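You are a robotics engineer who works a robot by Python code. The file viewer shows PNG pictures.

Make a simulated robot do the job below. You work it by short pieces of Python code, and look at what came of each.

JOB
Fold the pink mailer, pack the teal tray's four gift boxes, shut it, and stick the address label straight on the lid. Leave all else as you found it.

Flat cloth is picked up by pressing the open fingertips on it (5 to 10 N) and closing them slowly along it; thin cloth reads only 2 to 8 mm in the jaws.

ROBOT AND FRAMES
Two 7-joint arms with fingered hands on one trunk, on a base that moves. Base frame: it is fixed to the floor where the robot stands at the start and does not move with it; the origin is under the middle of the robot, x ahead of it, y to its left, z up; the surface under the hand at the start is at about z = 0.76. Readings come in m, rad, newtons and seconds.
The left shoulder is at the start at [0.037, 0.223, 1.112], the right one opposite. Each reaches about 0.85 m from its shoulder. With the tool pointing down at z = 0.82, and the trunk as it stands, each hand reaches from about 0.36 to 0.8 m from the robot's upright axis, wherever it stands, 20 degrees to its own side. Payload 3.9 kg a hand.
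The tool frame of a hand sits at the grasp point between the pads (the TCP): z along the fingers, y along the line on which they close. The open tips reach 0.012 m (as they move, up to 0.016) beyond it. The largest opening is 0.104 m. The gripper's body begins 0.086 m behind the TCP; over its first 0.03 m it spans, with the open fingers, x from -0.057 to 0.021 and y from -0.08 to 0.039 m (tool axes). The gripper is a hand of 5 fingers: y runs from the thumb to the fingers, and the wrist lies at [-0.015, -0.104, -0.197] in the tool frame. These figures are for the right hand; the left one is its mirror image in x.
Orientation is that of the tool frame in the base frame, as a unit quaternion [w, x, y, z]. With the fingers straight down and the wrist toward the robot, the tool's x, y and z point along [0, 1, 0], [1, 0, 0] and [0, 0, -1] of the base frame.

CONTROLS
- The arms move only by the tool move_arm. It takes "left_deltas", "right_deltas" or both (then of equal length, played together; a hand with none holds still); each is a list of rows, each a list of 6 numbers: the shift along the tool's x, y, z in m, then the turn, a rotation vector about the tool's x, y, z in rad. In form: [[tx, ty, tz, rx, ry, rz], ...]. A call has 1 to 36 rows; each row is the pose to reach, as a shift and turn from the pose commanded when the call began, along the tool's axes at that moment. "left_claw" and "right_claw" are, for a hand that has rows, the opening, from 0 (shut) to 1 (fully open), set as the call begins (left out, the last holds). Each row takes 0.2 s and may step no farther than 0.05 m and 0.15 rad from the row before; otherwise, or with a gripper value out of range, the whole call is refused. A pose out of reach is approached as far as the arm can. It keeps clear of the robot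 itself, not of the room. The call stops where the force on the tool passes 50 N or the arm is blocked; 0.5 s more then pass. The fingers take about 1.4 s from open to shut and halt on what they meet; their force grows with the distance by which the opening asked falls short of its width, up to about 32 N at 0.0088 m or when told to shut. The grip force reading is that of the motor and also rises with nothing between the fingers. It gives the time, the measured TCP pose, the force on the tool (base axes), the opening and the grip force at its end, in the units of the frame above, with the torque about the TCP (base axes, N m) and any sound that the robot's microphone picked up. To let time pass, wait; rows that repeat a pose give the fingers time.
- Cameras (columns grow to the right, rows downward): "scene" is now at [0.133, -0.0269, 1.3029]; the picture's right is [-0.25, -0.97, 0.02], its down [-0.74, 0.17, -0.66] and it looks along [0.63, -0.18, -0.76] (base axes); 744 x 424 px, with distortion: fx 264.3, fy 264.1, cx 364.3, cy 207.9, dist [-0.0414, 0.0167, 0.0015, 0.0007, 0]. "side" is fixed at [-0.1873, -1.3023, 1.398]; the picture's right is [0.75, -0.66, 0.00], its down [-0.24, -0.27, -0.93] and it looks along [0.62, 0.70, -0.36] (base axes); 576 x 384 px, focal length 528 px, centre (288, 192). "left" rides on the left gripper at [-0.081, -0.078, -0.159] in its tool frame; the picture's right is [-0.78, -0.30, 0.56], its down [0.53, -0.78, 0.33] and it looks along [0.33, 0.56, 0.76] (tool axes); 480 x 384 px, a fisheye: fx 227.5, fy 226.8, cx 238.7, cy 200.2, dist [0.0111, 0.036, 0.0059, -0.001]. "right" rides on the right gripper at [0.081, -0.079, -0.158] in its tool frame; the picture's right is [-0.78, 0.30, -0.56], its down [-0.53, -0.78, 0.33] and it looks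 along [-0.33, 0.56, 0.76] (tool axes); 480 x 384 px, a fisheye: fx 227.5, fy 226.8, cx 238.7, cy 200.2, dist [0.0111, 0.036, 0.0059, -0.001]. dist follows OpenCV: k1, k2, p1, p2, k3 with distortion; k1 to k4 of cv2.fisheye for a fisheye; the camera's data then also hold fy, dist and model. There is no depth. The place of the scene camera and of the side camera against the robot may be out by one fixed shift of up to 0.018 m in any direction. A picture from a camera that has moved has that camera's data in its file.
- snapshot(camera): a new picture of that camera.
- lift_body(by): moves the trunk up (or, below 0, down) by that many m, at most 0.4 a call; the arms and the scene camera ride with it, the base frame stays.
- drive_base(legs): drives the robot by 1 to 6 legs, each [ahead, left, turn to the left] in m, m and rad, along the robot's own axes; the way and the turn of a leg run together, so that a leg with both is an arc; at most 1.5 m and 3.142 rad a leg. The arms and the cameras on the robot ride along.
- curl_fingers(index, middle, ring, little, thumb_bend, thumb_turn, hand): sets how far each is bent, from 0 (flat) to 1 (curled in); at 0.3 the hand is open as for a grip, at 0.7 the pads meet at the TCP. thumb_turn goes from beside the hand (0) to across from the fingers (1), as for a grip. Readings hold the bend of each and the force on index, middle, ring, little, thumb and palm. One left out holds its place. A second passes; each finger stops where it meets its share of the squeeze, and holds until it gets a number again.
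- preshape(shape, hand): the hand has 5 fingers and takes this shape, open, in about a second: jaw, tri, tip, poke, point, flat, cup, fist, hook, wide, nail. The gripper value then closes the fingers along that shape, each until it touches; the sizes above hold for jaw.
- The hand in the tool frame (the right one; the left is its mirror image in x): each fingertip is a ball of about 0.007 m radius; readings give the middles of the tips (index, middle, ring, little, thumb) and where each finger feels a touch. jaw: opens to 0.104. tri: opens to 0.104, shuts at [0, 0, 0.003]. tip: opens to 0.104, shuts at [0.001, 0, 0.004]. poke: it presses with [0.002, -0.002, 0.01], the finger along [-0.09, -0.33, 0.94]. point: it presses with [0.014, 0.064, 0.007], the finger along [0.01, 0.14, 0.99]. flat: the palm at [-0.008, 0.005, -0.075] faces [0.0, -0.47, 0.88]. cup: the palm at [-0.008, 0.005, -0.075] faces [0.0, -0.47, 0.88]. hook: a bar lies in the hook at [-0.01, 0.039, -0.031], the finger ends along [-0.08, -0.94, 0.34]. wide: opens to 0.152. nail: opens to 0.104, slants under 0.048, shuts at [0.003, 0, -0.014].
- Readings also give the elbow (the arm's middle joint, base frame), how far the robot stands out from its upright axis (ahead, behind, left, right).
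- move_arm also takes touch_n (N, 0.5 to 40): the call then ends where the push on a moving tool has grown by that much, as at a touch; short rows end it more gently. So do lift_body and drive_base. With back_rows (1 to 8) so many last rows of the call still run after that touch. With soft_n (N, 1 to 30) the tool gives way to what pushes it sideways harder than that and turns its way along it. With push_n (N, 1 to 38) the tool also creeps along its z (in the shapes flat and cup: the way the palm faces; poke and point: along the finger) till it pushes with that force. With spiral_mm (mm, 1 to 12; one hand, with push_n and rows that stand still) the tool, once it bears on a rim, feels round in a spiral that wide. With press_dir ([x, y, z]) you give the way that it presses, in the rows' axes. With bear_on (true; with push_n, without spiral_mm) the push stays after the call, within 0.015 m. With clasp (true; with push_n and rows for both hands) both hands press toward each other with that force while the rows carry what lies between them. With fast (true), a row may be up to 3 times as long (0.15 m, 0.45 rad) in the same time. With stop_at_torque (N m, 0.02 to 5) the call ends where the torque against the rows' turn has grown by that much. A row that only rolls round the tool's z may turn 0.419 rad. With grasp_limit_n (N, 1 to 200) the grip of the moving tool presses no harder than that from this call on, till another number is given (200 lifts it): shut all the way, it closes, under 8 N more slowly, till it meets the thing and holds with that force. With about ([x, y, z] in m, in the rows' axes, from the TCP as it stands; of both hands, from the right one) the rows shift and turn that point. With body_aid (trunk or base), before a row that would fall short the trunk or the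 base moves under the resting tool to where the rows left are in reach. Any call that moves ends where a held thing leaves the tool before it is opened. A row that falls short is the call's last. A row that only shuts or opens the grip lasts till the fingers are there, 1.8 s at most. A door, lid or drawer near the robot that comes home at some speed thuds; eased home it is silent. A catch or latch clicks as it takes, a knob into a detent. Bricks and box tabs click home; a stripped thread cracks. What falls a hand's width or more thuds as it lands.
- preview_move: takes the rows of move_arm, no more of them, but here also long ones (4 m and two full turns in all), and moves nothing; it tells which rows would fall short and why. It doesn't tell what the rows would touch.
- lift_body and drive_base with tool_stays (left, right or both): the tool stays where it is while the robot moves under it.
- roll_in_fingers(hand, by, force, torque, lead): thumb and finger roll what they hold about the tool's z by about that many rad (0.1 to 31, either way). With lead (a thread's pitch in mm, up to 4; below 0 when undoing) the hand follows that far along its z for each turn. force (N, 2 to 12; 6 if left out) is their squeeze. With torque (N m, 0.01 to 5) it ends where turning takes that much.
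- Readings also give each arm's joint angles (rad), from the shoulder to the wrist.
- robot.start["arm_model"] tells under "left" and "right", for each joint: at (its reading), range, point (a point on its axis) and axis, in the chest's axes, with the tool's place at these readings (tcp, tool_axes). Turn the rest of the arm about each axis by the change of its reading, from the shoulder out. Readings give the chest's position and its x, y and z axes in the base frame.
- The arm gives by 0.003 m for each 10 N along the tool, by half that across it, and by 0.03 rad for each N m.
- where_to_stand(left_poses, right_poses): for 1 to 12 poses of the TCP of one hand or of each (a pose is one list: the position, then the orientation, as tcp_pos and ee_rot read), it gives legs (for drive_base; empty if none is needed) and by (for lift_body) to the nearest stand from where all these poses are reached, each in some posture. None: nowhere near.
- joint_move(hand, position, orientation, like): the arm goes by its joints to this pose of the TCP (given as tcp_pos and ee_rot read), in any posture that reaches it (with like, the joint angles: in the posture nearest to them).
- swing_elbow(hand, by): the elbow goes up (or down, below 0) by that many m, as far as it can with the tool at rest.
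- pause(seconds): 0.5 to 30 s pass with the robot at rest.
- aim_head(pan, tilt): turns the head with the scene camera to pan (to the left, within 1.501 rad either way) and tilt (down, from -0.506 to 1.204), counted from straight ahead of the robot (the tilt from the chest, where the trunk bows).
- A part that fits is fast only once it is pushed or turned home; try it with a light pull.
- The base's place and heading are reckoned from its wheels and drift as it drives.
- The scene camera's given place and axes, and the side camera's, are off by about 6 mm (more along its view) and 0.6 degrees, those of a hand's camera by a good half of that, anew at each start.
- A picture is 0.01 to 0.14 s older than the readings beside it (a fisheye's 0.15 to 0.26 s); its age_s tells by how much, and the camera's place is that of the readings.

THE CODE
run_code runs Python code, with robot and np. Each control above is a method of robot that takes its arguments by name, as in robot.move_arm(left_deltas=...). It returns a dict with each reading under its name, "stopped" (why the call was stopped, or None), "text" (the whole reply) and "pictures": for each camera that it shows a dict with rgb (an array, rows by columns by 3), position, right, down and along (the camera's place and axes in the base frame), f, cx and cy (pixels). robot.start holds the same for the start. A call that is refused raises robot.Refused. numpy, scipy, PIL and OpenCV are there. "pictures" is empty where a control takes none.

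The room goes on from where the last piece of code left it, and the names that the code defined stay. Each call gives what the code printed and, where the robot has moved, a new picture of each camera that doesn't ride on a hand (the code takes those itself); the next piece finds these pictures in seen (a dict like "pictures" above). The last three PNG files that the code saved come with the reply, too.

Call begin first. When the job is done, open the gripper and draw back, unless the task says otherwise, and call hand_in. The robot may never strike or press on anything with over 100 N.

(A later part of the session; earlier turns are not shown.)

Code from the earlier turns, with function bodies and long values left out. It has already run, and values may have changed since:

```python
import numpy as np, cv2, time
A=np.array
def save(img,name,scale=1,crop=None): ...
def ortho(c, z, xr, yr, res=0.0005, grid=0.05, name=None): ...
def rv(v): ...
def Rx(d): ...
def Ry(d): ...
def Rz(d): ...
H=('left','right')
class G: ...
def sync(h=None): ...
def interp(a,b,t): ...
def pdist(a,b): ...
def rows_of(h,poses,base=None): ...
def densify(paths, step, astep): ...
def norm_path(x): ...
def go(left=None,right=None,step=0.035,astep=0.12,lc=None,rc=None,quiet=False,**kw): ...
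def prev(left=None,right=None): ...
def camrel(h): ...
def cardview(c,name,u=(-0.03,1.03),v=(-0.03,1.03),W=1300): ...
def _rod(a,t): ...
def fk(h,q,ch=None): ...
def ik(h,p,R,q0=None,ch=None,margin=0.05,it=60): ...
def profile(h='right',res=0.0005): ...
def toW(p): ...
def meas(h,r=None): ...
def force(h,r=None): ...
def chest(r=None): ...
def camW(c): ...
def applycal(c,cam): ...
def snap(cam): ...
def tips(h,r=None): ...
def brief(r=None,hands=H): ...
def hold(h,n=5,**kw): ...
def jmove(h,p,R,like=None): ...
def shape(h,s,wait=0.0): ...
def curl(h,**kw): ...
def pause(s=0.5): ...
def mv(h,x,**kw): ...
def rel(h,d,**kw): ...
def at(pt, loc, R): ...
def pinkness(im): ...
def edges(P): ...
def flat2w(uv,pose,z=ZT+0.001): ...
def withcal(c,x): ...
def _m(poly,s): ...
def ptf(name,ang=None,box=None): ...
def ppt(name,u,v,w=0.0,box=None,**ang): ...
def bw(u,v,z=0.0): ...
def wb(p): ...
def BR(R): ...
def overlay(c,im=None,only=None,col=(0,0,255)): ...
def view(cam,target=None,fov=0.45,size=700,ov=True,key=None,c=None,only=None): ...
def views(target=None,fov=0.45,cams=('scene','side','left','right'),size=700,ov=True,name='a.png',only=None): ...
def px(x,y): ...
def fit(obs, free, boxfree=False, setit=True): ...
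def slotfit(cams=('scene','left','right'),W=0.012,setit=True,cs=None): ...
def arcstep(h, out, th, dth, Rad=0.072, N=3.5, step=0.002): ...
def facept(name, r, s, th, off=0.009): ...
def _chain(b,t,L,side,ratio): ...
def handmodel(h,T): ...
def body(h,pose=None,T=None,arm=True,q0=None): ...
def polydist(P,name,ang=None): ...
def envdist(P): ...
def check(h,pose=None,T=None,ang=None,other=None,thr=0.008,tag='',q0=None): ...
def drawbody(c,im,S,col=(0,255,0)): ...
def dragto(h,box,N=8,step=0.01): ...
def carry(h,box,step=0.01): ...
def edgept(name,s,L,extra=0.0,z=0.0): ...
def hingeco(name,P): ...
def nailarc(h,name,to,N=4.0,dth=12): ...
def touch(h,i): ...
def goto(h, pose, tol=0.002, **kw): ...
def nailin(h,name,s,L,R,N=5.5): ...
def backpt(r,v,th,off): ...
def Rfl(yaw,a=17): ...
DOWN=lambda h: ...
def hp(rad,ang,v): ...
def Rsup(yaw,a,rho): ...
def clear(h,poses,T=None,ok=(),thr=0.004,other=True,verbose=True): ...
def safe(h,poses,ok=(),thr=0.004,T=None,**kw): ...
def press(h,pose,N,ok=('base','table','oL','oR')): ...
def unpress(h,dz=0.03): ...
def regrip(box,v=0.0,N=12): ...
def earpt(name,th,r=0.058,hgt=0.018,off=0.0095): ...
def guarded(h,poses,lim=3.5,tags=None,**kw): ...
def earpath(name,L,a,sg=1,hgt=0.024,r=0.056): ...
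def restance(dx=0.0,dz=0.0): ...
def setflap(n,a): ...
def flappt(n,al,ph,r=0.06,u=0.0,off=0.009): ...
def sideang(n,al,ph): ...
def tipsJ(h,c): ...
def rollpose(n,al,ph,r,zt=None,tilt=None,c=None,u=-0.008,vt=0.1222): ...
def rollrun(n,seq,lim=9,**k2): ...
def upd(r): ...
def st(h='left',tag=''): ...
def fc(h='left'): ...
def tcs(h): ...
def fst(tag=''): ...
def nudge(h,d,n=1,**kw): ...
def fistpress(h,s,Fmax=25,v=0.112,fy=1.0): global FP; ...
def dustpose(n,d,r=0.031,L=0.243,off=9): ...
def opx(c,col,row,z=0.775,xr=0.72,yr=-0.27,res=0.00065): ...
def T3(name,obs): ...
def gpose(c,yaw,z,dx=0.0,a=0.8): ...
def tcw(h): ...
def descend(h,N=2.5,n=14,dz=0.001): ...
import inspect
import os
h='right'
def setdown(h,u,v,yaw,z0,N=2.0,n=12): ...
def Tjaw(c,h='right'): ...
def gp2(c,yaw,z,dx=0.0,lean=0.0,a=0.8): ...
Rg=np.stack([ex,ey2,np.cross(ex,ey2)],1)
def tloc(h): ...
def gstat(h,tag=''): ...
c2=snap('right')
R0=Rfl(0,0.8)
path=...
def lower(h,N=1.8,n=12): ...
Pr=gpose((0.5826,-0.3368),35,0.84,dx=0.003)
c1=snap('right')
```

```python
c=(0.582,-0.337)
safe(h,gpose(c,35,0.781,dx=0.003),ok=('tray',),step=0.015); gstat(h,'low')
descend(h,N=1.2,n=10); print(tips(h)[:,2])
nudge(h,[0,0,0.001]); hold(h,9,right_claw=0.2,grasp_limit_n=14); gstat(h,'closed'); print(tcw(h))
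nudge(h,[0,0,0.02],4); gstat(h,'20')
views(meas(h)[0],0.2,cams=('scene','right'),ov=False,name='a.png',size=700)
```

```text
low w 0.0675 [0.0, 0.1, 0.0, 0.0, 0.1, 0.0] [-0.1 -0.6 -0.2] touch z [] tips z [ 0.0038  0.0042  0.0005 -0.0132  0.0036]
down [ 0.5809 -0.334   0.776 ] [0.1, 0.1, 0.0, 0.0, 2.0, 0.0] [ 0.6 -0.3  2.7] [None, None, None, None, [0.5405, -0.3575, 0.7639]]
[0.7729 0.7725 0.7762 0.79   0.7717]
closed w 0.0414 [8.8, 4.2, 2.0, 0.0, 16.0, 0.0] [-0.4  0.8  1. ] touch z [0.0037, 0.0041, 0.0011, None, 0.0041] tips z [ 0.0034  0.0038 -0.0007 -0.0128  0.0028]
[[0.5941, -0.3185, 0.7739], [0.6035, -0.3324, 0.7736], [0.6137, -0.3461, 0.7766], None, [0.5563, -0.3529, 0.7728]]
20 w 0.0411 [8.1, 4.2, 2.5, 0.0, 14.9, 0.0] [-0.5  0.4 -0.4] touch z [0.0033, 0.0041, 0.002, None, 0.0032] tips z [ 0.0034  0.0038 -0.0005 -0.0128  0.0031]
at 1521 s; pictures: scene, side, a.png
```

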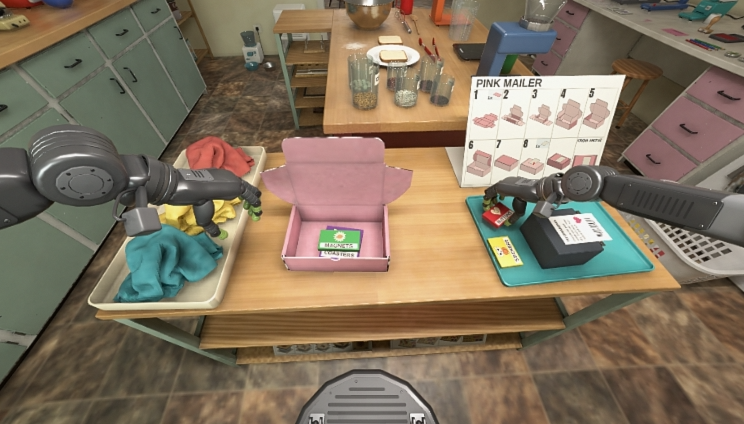

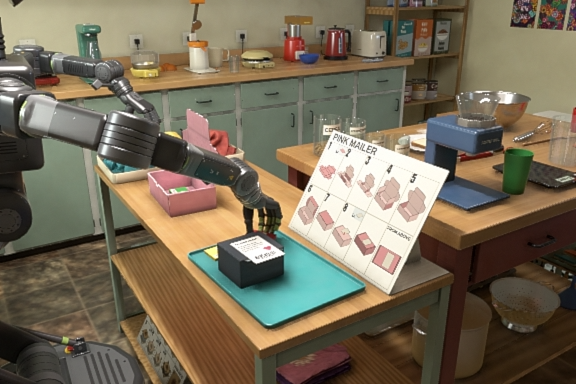

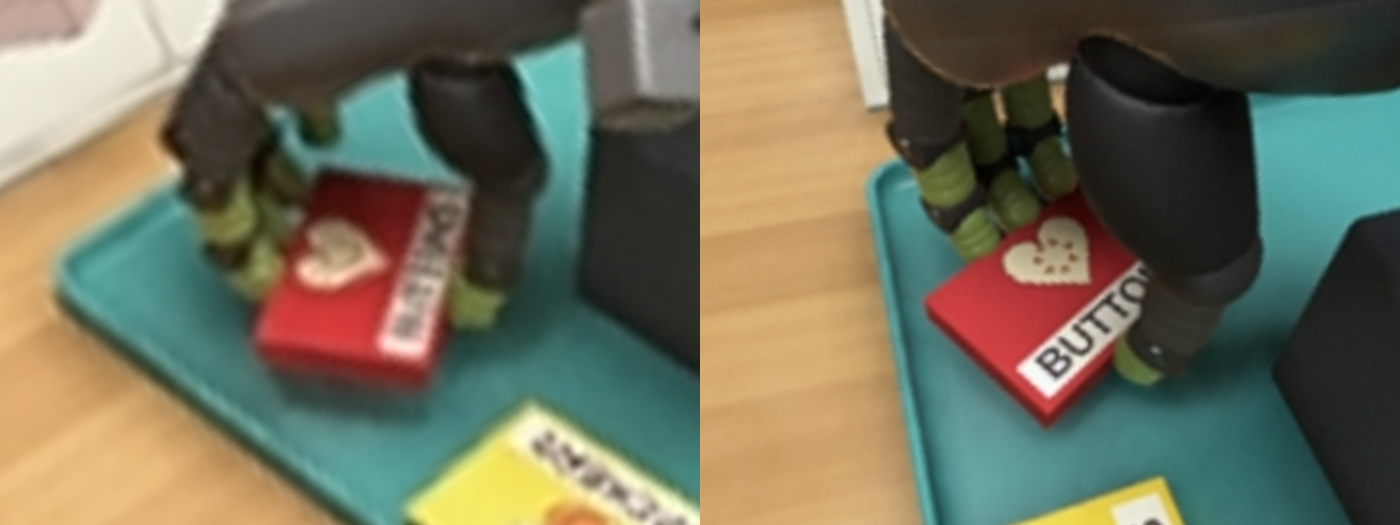

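```python
path=[gp2((0.56,-0.27),25,0.805),gp2((0.50,-0.19),5,0.82),gp2((0.485,-0.15),0,0.86),(bw(-0.02,-0.12,0.102),R0),(bw(-0.015,0.002,0.102),R0),(bw(0.0,0.004,0.075),R0),(bw(0.001,0.004,0.044),R0)]
safe(h,path,step=0.02,astep=0.06,ok=('tray',)); gstat(h,'in')
lower(h)
views(bw(0,0,0.03),0.25,name='a.png',ov=False,cams=('left','right'))
```

```text
in w 0.0404 [8.8, 4.7, 1.1, 0.0, 14.5, 0.0] [-0.6  0.1 -1.3] touch z [0.0043, 0.0045, 0.0039, None, 0.0035] tips z [ 0.004   0.0038 -0.0004 -0.0128  0.0031]
[(np.float64(0.0449), np.float64(-0.9)), (np.float64(0.0436), np.float64(-1.5)), (np.float64(0.0411), np.float64(-0.1)), (np.float64(0.0418), np.float64(0.1)), (np.float64(0.0402), np.float64(1.1)), (np.float64(0.0387), np.float64(0.3)), (np.float64(0.0383), np.float64(2.7))] [8.9, 5.4, 1.7, 0.0, 15.1, 0.1]
at 1531 s; pictures: scene, side, a.png
```

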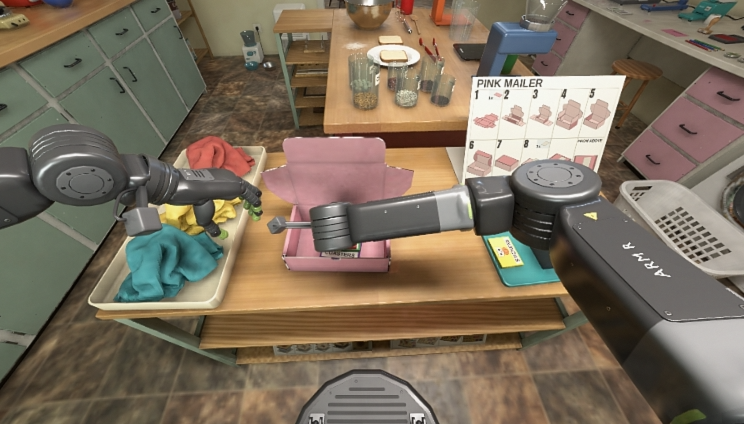

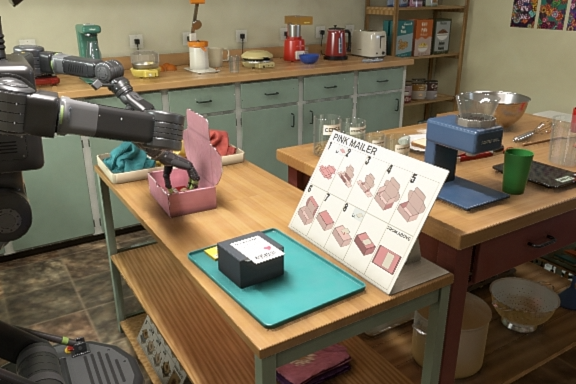

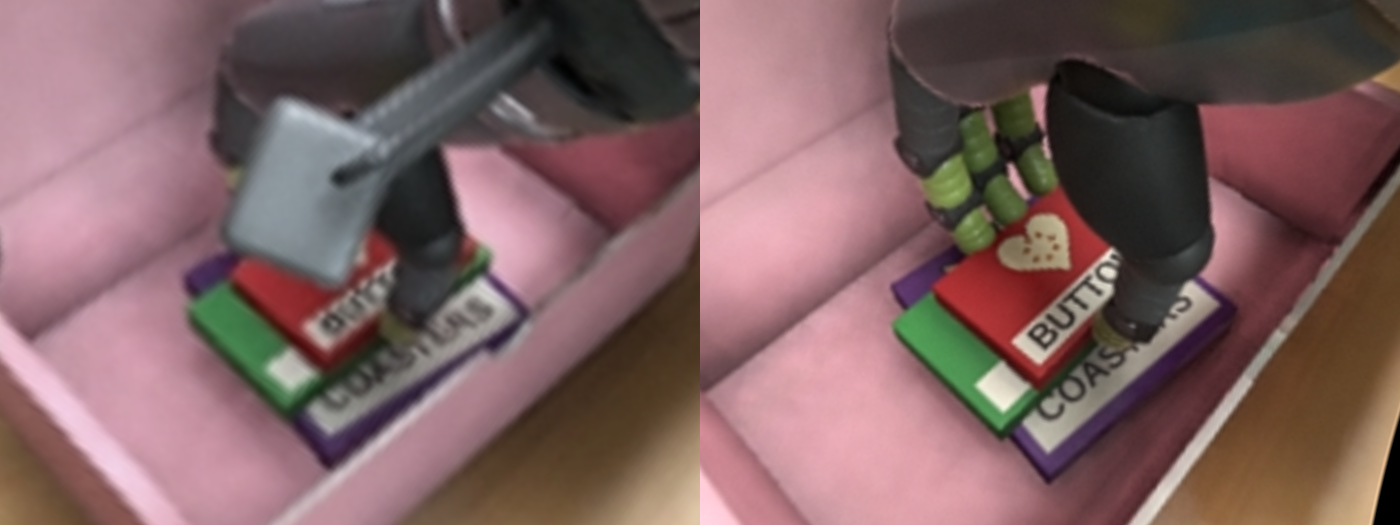

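```python
nudge(h,[0,0,0.0012]); hold(h,5,right_claw=0.58); gstat(h,'open')
goto(h,[(bw(0.001,0.004,0.048),R0),(bw(-0.008,0.004,0.07),R0),(bw(-0.02,0.0,0.105),R0)],step=0.012); gstat(h,'out')
cy=(0.4812,-0.3325)
Py=gpose(cy,8,0.85,dx=0.003)
safe(h,[(bw(-0.02,-0.16,0.105),R0),(A([0.48,-0.28,0.865]),Py[1]),Py],rc=0.93)
check(h,gpose(cy,8,0.776,dx=0.003),thr=0.01)
safe(h,gpose(cy,8,0.79,dx=0.003),ok=('tray',),step=0.015); gstat(h,'low'); print(tips(h))
c1=snap('right'); save(ortho(c1,0.772,(0.40,0.58),(-0.42,-0.26),res=0.00022,grid=0.02),'b.png')
views(bw(0,0,0.03),0.25,name='a.png',ov=False,cams=('scene','left'))
```

```text
open w 0.0611 [0.0, 0.0, 0.0, 0.0, 0.0, 0.0] [ 0.7  0.6 -0.5] touch z [] tips z [ 0.0041  0.0037  0.     -0.0127  0.003 ]
out w 0.0611 [0.0, 0.1, 0.0, 0.1, 0.0, 0.1] [-0.   0.5  0.3] touch z [] tips z [ 0.0041  0.0037  0.     -0.0127  0.003 ]
 right ik 0mm 0.00 [ 1.1  1.3 -1.6  1.9  0.6 -0.7  1. ]  table[middle3 5,thumb3 5,index3 5,ring3 9] tray[middle3 -13,thumb3 -13,index3 -13,ring3 -9]
low w 0.0941 [0.0, 0.0, 0.0, 0.1, 0.0, 0.1] [ 0.1 -0.7  0. ] touch z [] tips z [ 0.0039  0.0044  0.0003 -0.0174  0.002 ]
[[ 0.533  -0.3161  0.7892]
 [ 0.5362 -0.3322  0.7887]
 [ 0.5379 -0.3479  0.7928]
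 [ 0.54   -0.3642  0.8106]
 [ 0.4225 -0.3376  0.789 ]]
at 1542 s; pictures: scene, side, b.png, a.png
```

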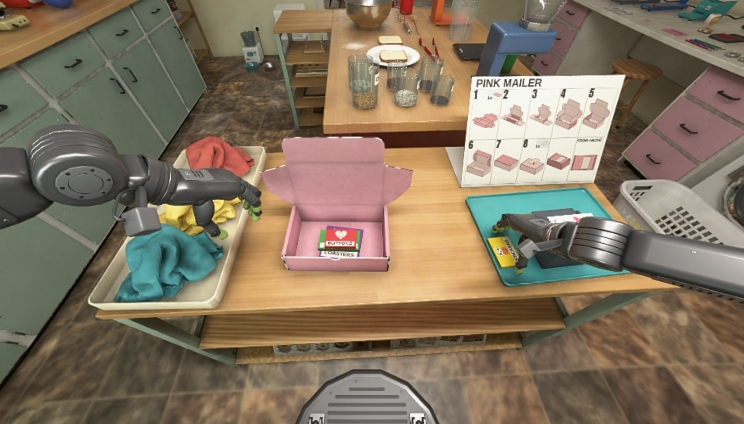

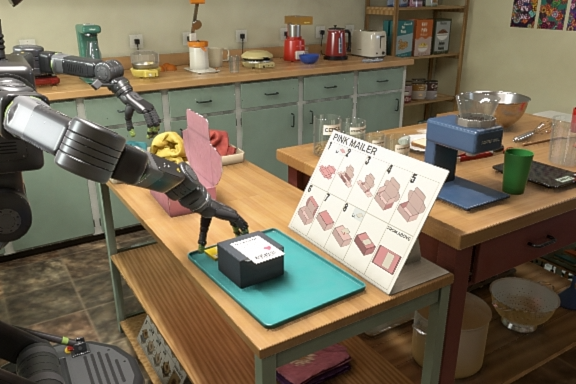

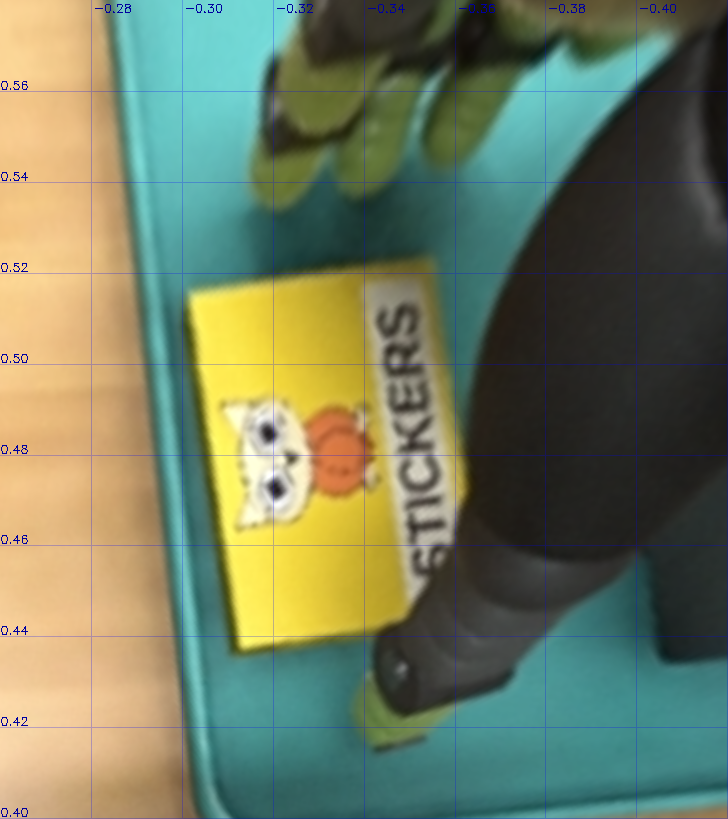

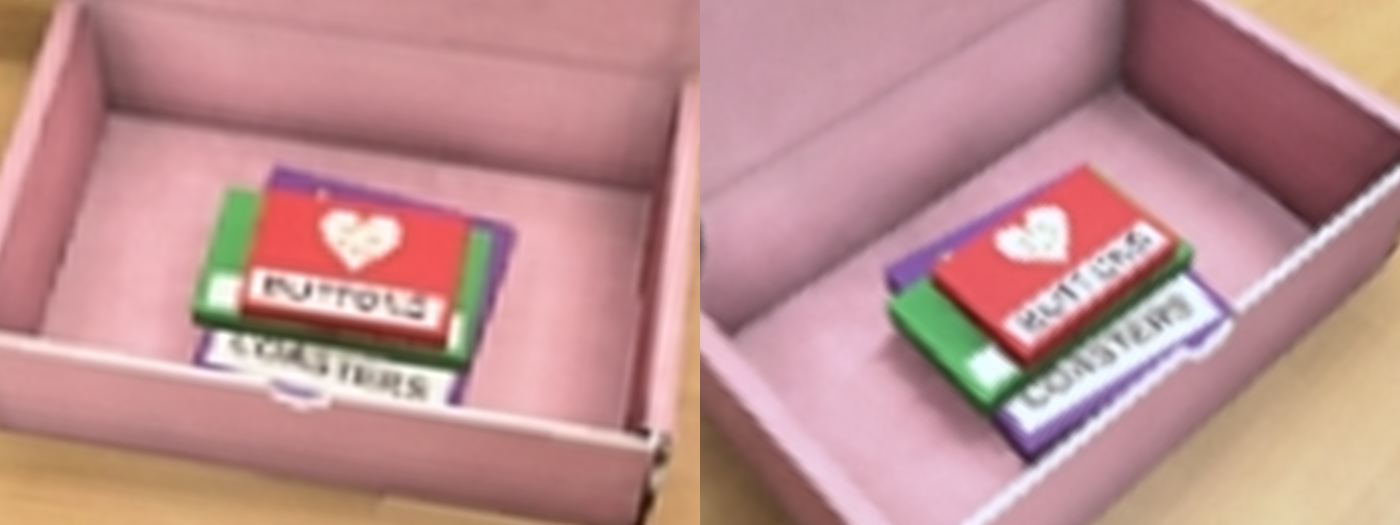

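```python
cy=(0.4808,-0.333)
goto(h,gpose(cy,8,0.779,dx=0.002,a=0.3),step=0.006)
descend(h,N=2.0,n=10); print(tips(h)[:,2])
hold(h,9,right_claw=0.5,grasp_limit_n=10); gstat(h,'closed'); print(tcw(h))
nudge(h,[0,-0.001,0.014],4); gstat(h,'14')
c1=snap('right'); pause(3); gstat(h,'3s'); c2=snap('right')
save(np.hstack([c1['rgb'][100:350,90:390],c2['rgb'][100:350,90:390]]),'b.png',2.4)
views(meas(h)[0],0.2,cams=('scene','left'),ov=False,name='a.png',size=700)
```

```text
down [ 0.4803 -0.3317  0.7756] [0.0, 3.4, 0.1, 0.1, 0.0, 0.0] [-0.8 -0.5  3.3] [None, [0.5394, -0.3324, 0.7651], None, None, None]
[0.7721 0.7716 0.7756 0.7933 0.7732]
closed w 0.0740 [5.5, 7.9, 1.4, 0.0, 10.7, 0.1] [-1.   0.2  3.8] touch z [0.0044, 0.0082, 0.0023, None, 0.0034] tips z [ 0.0045  0.0041  0.001  -0.0119  0.0026]
[[0.5175, -0.3201, 0.7718], [0.5242, -0.3354, 0.768], [0.5233, -0.3536, 0.7739], None, [0.4398, -0.3379, 0.7724]]
14 w 0.0750 [6.1, 2.4, 0.9, 0.0, 9.5, 0.0] [-0.1  0.1 -0.8] touch z [0.0047, 0.0032, 0.0036, None, 0.0035] tips z [ 0.0045  0.0041  0.0008 -0.0119  0.0023]
3s w 0.0728 [6.6, 2.9, 1.2, 0.0, 10.5, 0.0] [ 0.7 -0.  -0.6] touch z [0.0043, 0.0045, 0.0041, None, 0.0027] tips z [ 0.0045  0.0041  0.0008 -0.0119  0.0033]
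at 1553 s; pictures: scene, side, b.png, a.png
```

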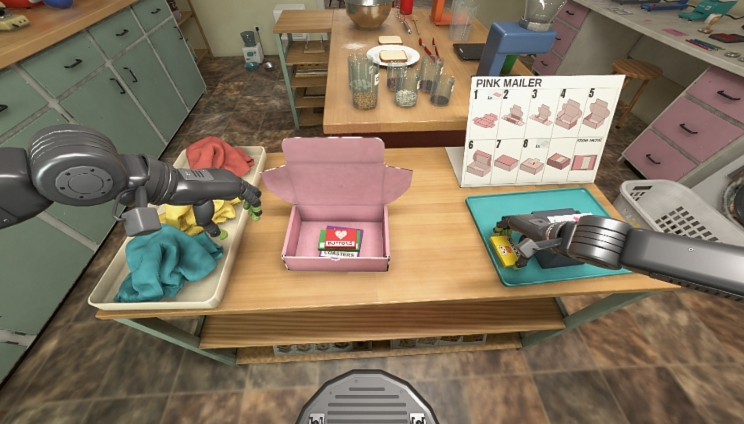

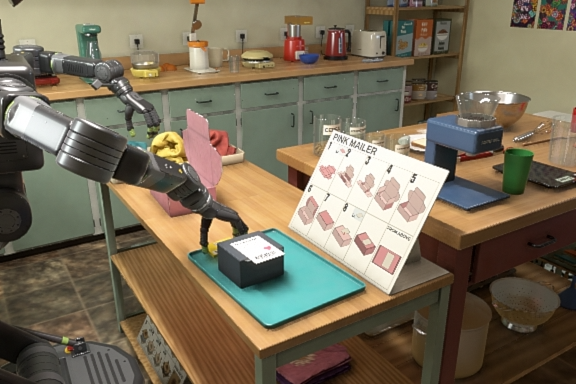

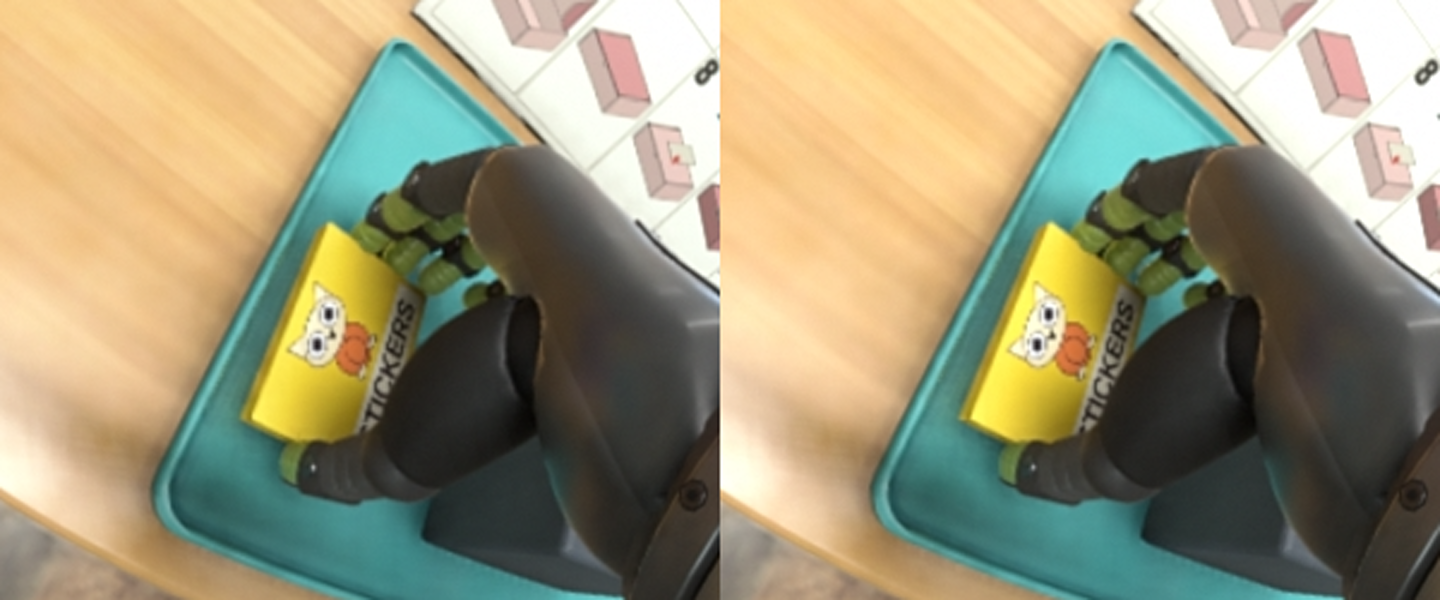

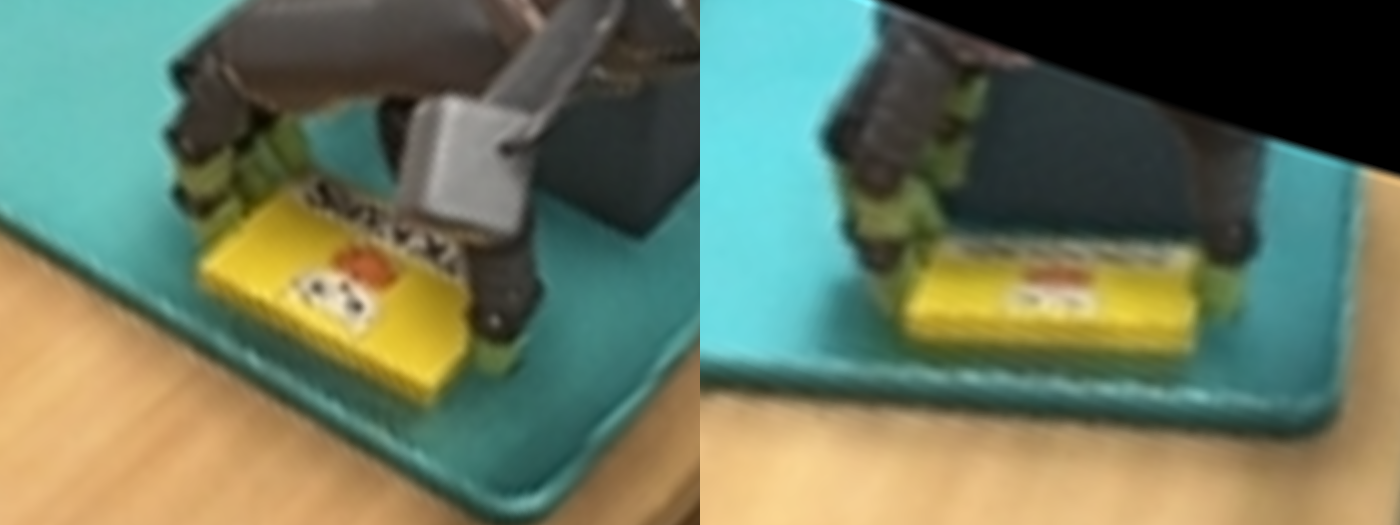

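```python
nudge(h,[0,0,-0.011],3); lower(h,n=6)
nudge(h,[0,0,0.001]); hold(h,6,right_claw=0.9); gstat(h,'open')
nudge(h,[0,0,0.03],3)
shape(h,'tri'); hold(h,6,right_claw=0.9); gstat(h,'tri'); print(A(G.r['right_fingertips']))
c1=snap('right'); save(ortho(c1,0.772,(0.40,0.58),(-0.42,-0.26),res=0.00022,grid=0.02),'b.png')
```

```text
[(np.float64(0.017), np.float64(0.9)), (np.float64(0.0159), np.float64(2.0))] [6.2, 3.2, 2.0, 0.0, 10.0, 0.0]
open w 0.0922 [0.1, 1.1, 0.0, 0.0, 0.0, 0.0] [1.  0.6 0.5] touch z [None, 0.0122, None, None, None] tips z [ 0.0045  0.0037  0.     -0.0162  0.0032]
tri w 0.0948 [0.0, 0.0, 0.0, 0.0, 0.0, 0.0] [-0.6 -1.   0.5] touch z [] tips z [ 0.0041  0.0044 -0.0566 -0.0621  0.0024]
[[ 0.0083  0.0544  0.0041]
 [-0.0092  0.0539  0.0044]
 [-0.0251 -0.007  -0.0566]
 [-0.0363 -0.0077 -0.0621]
 [-0.0002 -0.0546  0.0024]]
at 1561 s; pictures: scene, side, b.png
```

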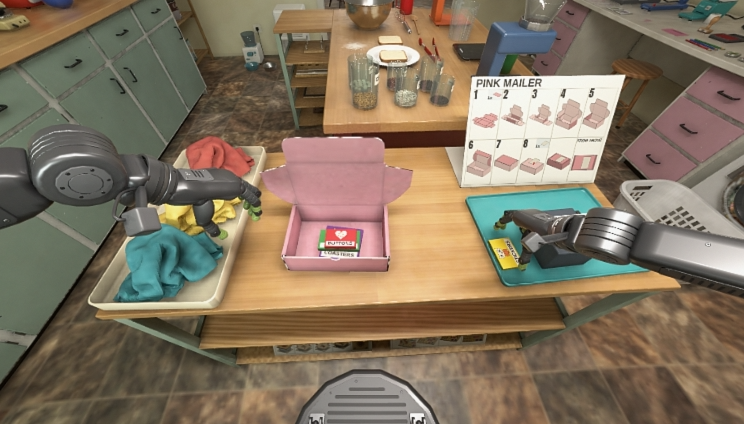

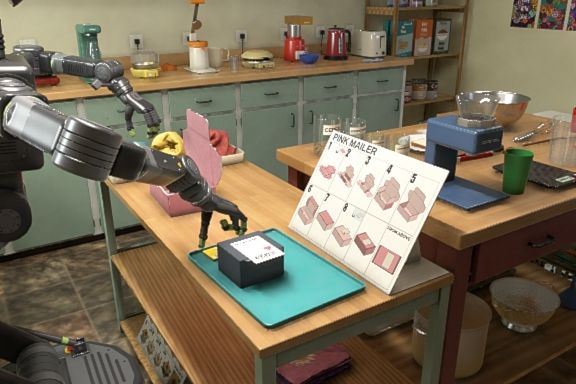

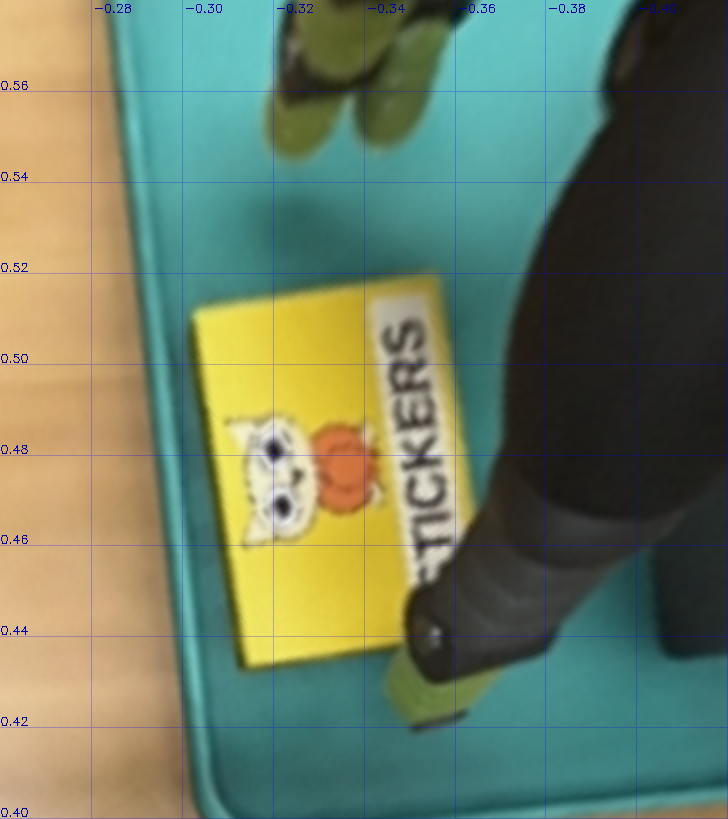

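```python
cy=(0.4768,-0.335)
goto(h,[gpose(cy,8.3,0.79,dx=0.0,a=1.0),gpose(cy,8.3,0.779,dx=0.0,a=1.0)],step=0.006)
descend(h,N=3.0,n=10); print(tips(h)[:,2])
hold(h,9,right_claw=0.5,grasp_limit_n=9); gstat(h,'closed'); print(tcw(h))
nudge(h,[0,-0.001,0.014],4); gstat(h,'14')
c1=snap('right'); pause(4); gstat(h,'4s'); c2=snap('right')
save(np.hstack([c1['rgb'][100:350,90:390],c2['rgb'][100:350,90:390]]),'b.png',2.4)
views(meas(h)[0],0.2,cams=('scene','left'),ov=False,name='a.png',size=700)
```

```text
down [ 0.4771 -0.3351  0.7741] [0.1, 2.6, 0.0, 0.0, 0.4, 0.0] [-0.3  0.3  3. ] [None, [0.534, -0.3381, 0.7625], None, None, [0.423, -0.3425, 0.7639]]
[0.7707 0.771  0.8306 0.8361 0.771 ]
closed w 0.0745 [5.2, 6.0, 0.0, 0.1, 10.1, 0.1] [ 0.2 -0.7  4. ] touch z [0.0042, 0.0071, None, None, 0.004] tips z [ 0.0035  0.0043 -0.0646 -0.0689  0.003 ]
[[0.5135, -0.3208, 0.7704], [0.518, -0.3397, 0.7676], None, None, [0.4338, -0.3404, 0.7697]]
14 w 0.0746 [5.1, 3.9, 0.0, 0.0, 9.3, 0.0] [-0.1  0.7 -0.6] touch z [0.0043, 0.0045, None, None, 0.0027] tips z [ 0.0035  0.0043 -0.0652 -0.0701  0.003 ]
4s w 0.0731 [5.4, 4.4, 0.0, 0.1, 9.8, 0.1] [-0.2 -0.2  0.5] touch z [0.0039, 0.0041, None, None, 0.0032] tips z [ 0.0035  0.0036 -0.0649 -0.0704  0.003 ]
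at 1573 s; pictures: scene, side, b.png, a.png
```

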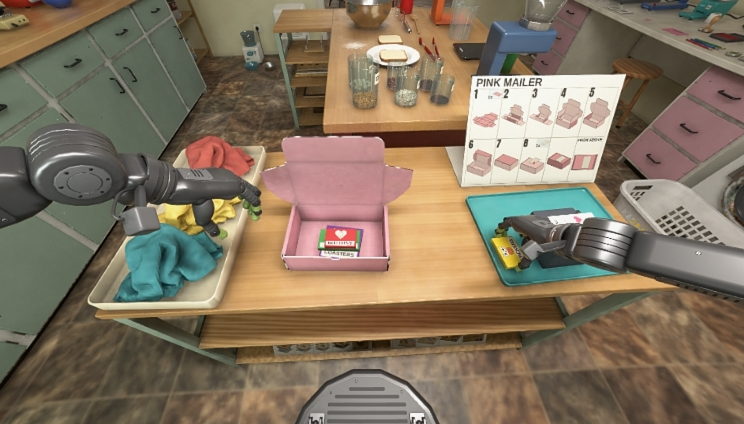

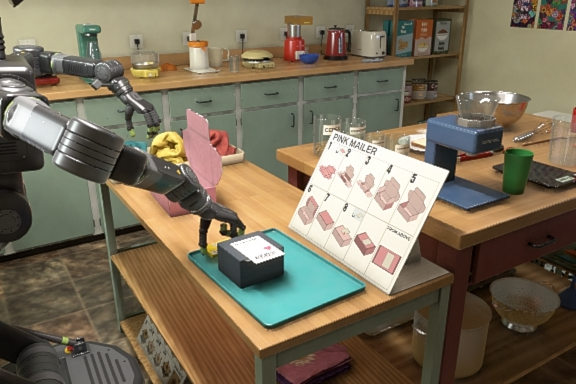

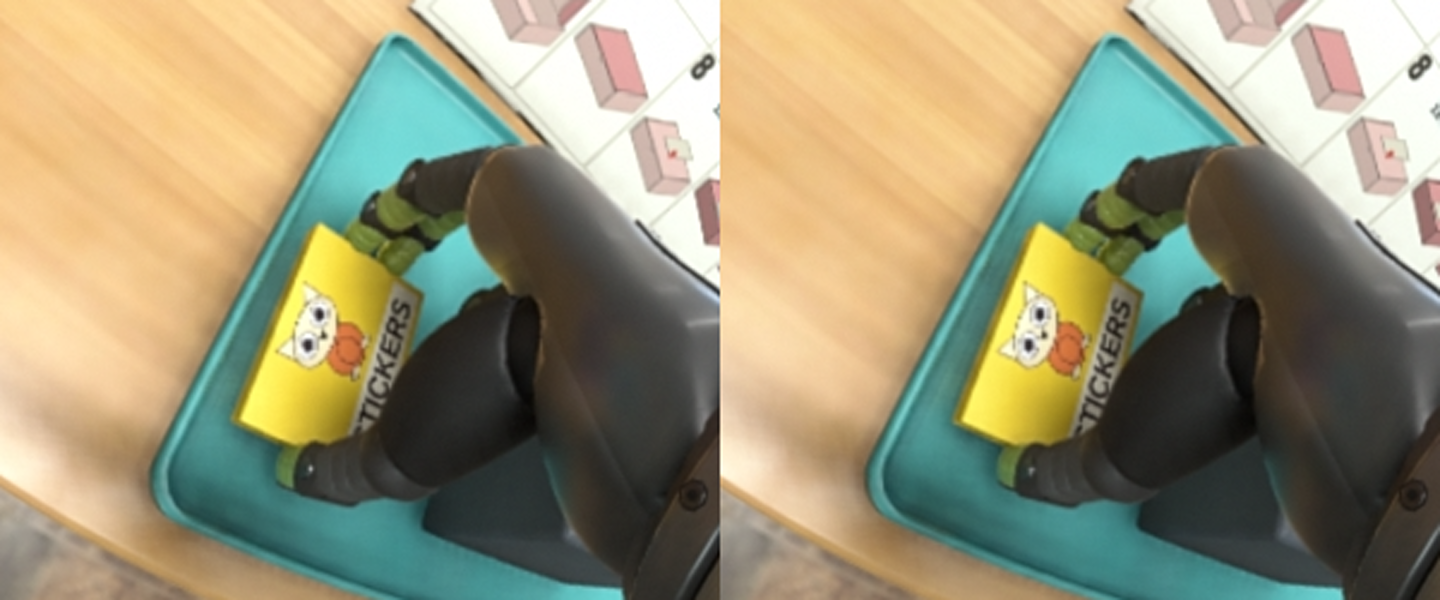

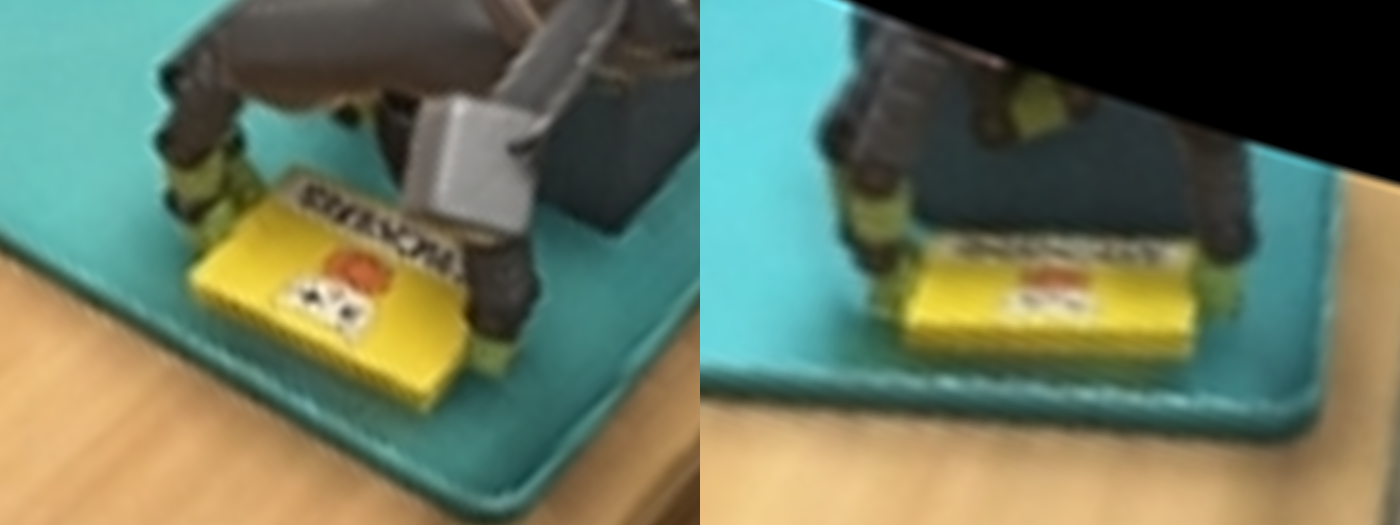

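```python
R8=Rfl(84,1.0)
path=[gp2((0.477,-0.33),8,0.80),gp2((0.475,-0.24),30,0.80),gp2((0.47,-0.19),65,0.81)]
safe(h,path,step=0.02,astep=0.06,ok=('tray',)); gstat(h,'mid')
path=[gp2((0.475,-0.17),75,0.858),(bw(-0.02,-0.10,0.10),Rfl(80,1)),(bw(-0.012,0.0,0.098),R8),(bw(0.0,0.002,0.075),R8),(bw(0.001,0.002,0.056),R8)]
safe(h,path,step=0.02,astep=0.06); gstat(h,'in')
lower(h)
views(bw(0,0,0.03),0.25,name='a.png',ov=False,cams=('left','right'))
```

```text
mid w 0.0731 [5.4, 4.5, 0.0, 0.0, 9.8, 0.1] [-0.2 -0.1 -0.7] touch z [0.004, 0.0038, None, None, 0.0033] tips z [ 0.0035  0.0036 -0.0649 -0.0704  0.003 ]
in w 0.0725 [5.9, 4.0, 0.0, 0.0, 10.0, 0.1] [-0.7 -0.5 -0.2] touch z [0.0036, 0.0039, None, None, 0.0032] tips z [ 0.0035  0.0041 -0.0649 -0.0704  0.0029]
[(np.float64(0.053), np.float64(-0.2)), (np.float64(0.053), np.float64(0.9)), (np.float64(0.0529), np.float64(-1.4)), (np.float64(0.0513), np.float64(-0.2)), (np.float64(0.0512), np.float64(-1.1)), (np.float64(0.0497), np.float64(0.1)), (np.float64(0.0481), np.float64(2.5))] [4.8, 4.7, 0.0, 0.1, 9.5, 0.0]
at 1587 s; pictures: scene, side, a.png
```

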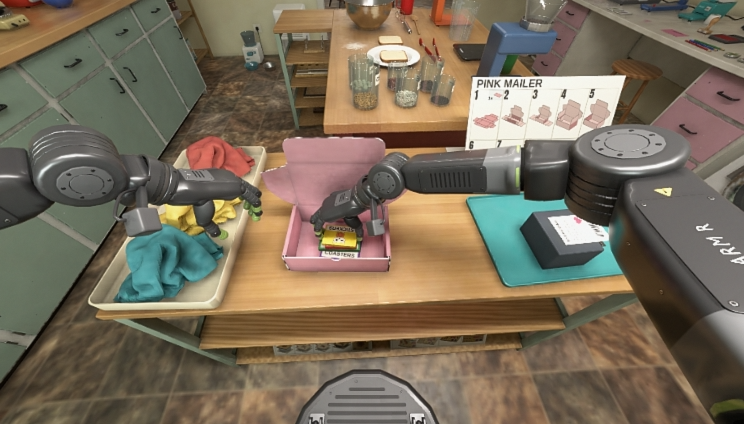

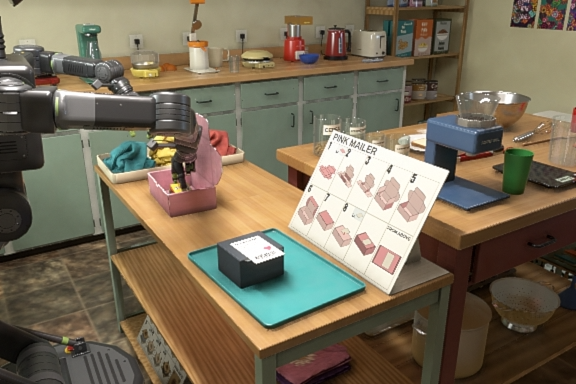

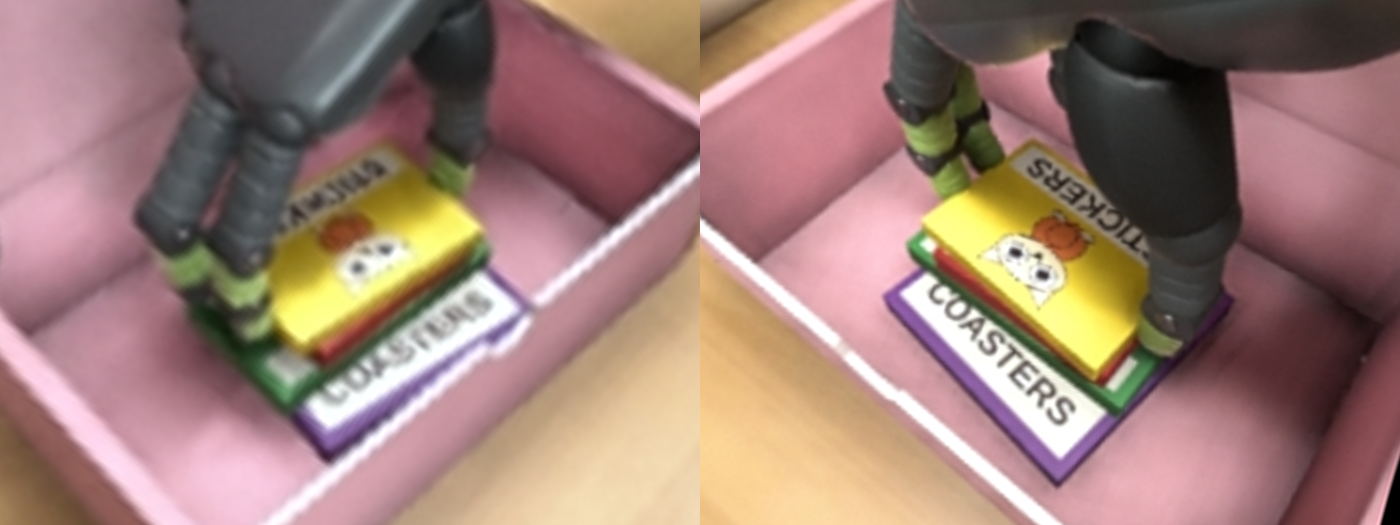

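```python
nudge(h,[0,0,0.0008]); hold(h,6,right_claw=0.95,grasp_limit_n=200); gstat(h,'open')
goto(h,[(bw(0.0,0.002,0.062),R8),(bw(-0.008,0.002,0.10),R8)],step=0.012)
safe(h,[(bw(-0.035,-0.03,0.13),R8),(bw(-0.06,-0.17,0.19),Rfl(45,0.8))])
shape(h,'jaw'); hold(h,4,right_claw=0.45)
views(bw(0.03,0,0.12),0.5,name='a.png')
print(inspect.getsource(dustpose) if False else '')
import re
for f in sorted(os.listdir('/workdir/runs/start0'))[:8]: print(f)
```

```text
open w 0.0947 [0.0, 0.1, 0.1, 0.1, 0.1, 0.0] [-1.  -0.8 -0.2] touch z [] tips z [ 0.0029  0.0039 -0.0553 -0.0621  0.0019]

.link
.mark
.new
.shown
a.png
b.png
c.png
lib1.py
at 1597 s; pictures: scene, side, a.png
```

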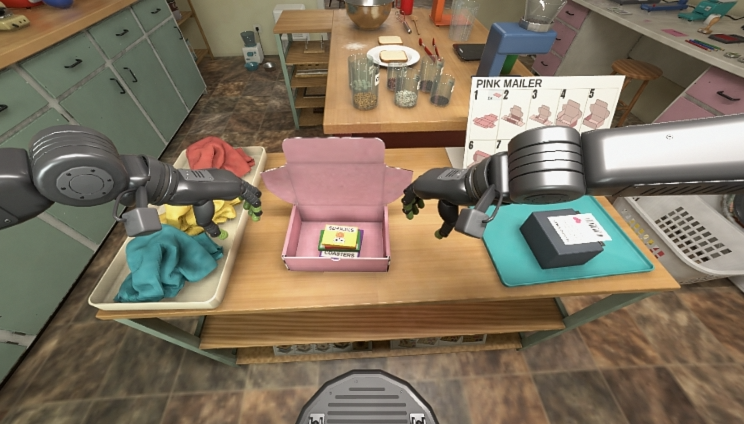

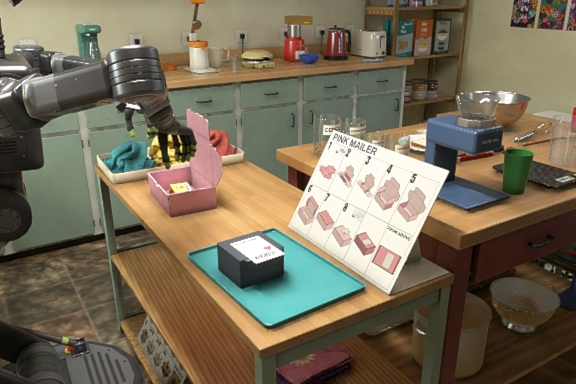

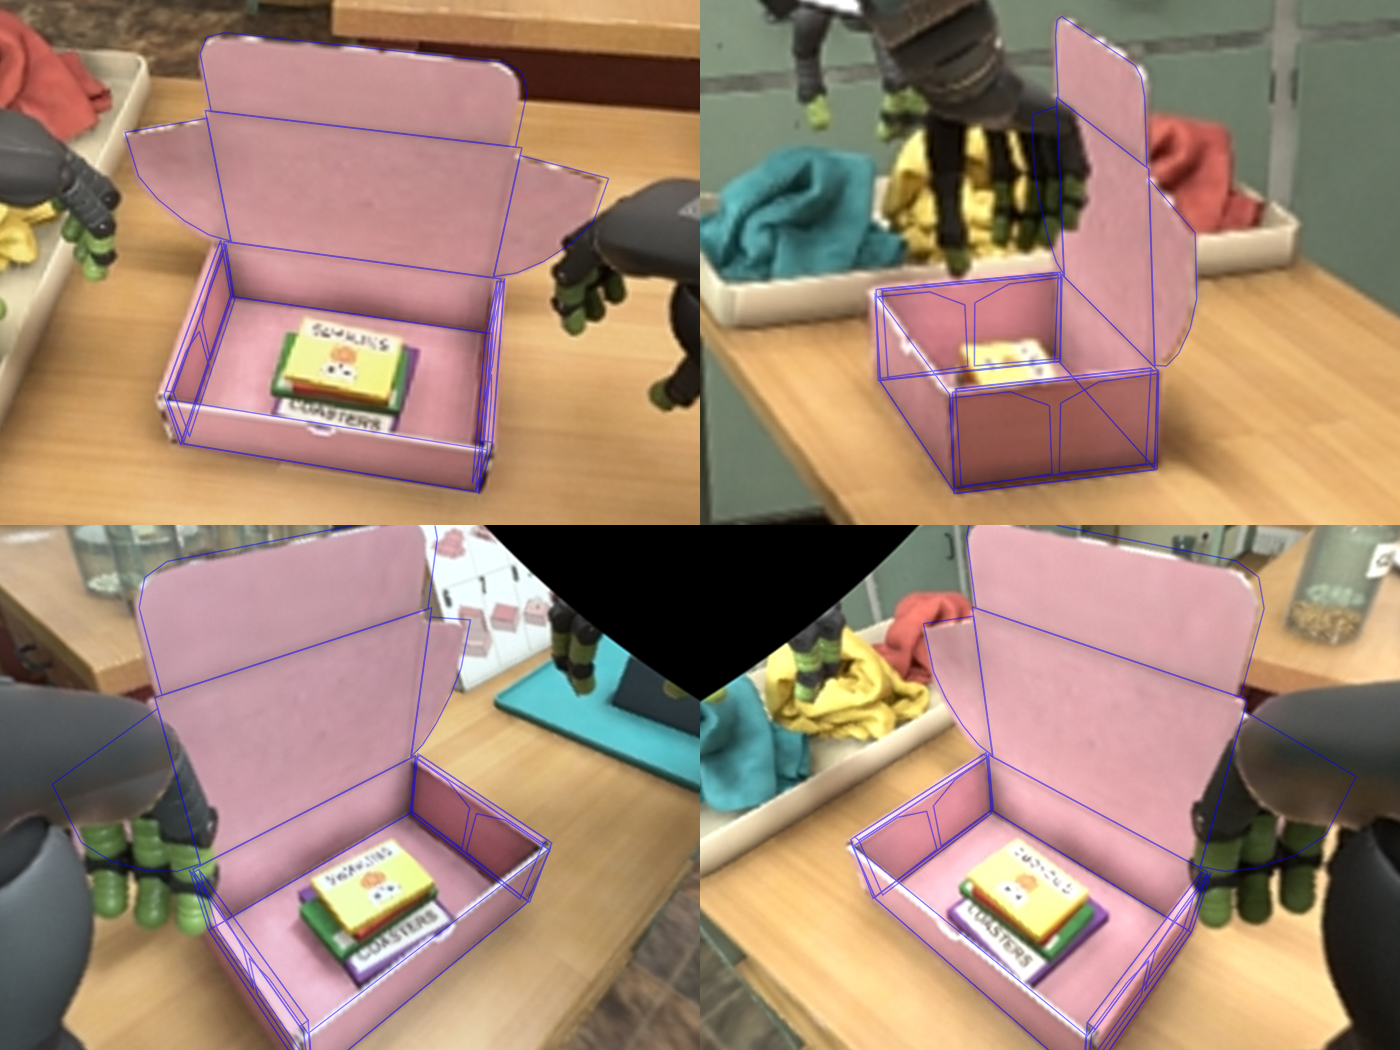

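```python
SG={'left':1,'right':-1}; DN={'left':'dL','right':'dR'}
def flapframe(h,th,**ang):
    a=dict(G.ang); a.update(ang); a[DN[h]]=th; R,t=ptf(DN[h],a)
    return R[:,0],R[:,1]*SG[h],R[:,2]      # e_L, e_s, n_in
def flappose(h,th,tho=None,beta=35,s=0.036,L=0.243,w=0.0,**ang):
    tho=th if tho is None else tho
    p=ppt(DN[h],L,SG[h]*(0.105+s),w,**{**ang,DN[h]:th}); eL,es,n=flapframe(h,tho,**ang)
    y=-n; z=-np.cos(np.radians(beta))*es-np.sin(np.radians(beta))*eL
    return p,np.stack([np.cross(y,z),y,z],1)
G.nonull=False
for h in H:
    q=None
    for th in (0,20,40,55,65):
        P=flappose(h,th); o='left' if h=='right' else 'right'
        ob=body(o,flappose(o,th),Tjaw(0.0,o))
        q=check(h,P,T=Tjaw(0.02,h),ang={DN[h]:th},other=ob,tag='%d'%th,q0=q)
print(flappose('right',0), wb(flappose('right',0)[0]))
```

```text
0 left ik 0mm 0.00 [ 1.1  1.1 -1.3  1.7  2.1 -0.4  0.3]  dL[index3 -1,middle3 -1,thumb3 0,ring3 0] other[index3-index3 253]
20 left ik 0mm 0.00 [ 0.8  1.2 -1.   2.   0.6 -0.4  1.8]  dL[middle3 -1,index3 -1,thumb3 0,ring3 0] other[thumb3-thumb3 251]
40 left ik 0mm 0.00 [ 0.4  0.9 -0.6  2.2  0.2 -0.9  2.1]  dL[middle3 -1,index3 -1,thumb3 0,ring3 0] other[thumb3-thumb3 234]
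55 left ik 0mm 0.00 [ 0.3  0.6 -0.5  2.2 -0.1 -1.3  2. ]  dL[index3 -1,middle3 -1,thumb3 0,ring3 0] other[cam-cam 171]
65 left ik 0mm 0.00 [ 0.2  0.3 -0.4  2.2 -0.4 -1.4  1.9]  dL[index3 -1,middle3 -1,thumb3 0,ring3 0] other[wrist-wrist 102]
0 right ik 0mm 0.00 [ 1.2  0.9 -1.5  1.8  0.9 -0.3  1.6]  dR[index3 -1,middle3 -1,thumb3 0,ring3 0] other[index3-index3 253]
20 right ik 0mm 0.00 [ 0.7  0.8 -0.9  2.1  0.3 -0.8  2. ]  dR[middle3 -1,index3 -1,thumb3 0,ring3 0] other[thumb3-thumb3 251]
40 right ik 0mm 0.00 [ 0.5  0.5 -0.7  2.2 -0.1 -1.3  2. ]  dR[middle3 -1,index3 -1,thumb3 0,ring3 0] other[thumb3-thumb3 234]
55 right ik 0mm 0.00 [ 0.3  0.1 -0.7  2.1 -0.5 -1.5  1.9]  dR[middle3 -1,index3 -1,thumb3 0,ring3 0] other[cam-cam 171]
65 right ik 0mm 0.00 [ 0.3 -0.  -0.7  2.1 -0.8 -1.5  2. ]  dR[index3 -1,middle3 -1,thumb3 0,ring3 0] other[wrist-wrist 102]
(array([ 0.5724, -0.0727,  0.9324]), array([[-0.0254,  0.9989,  0.0398],
       [ 0.5741, -0.018 ,  0.8186],
       [ 0.8184,  0.0436, -0.573 ]])) [ 0.0684 -0.141   0.1724]
at 1597 s; pictures: none, as the robot has not moved
```

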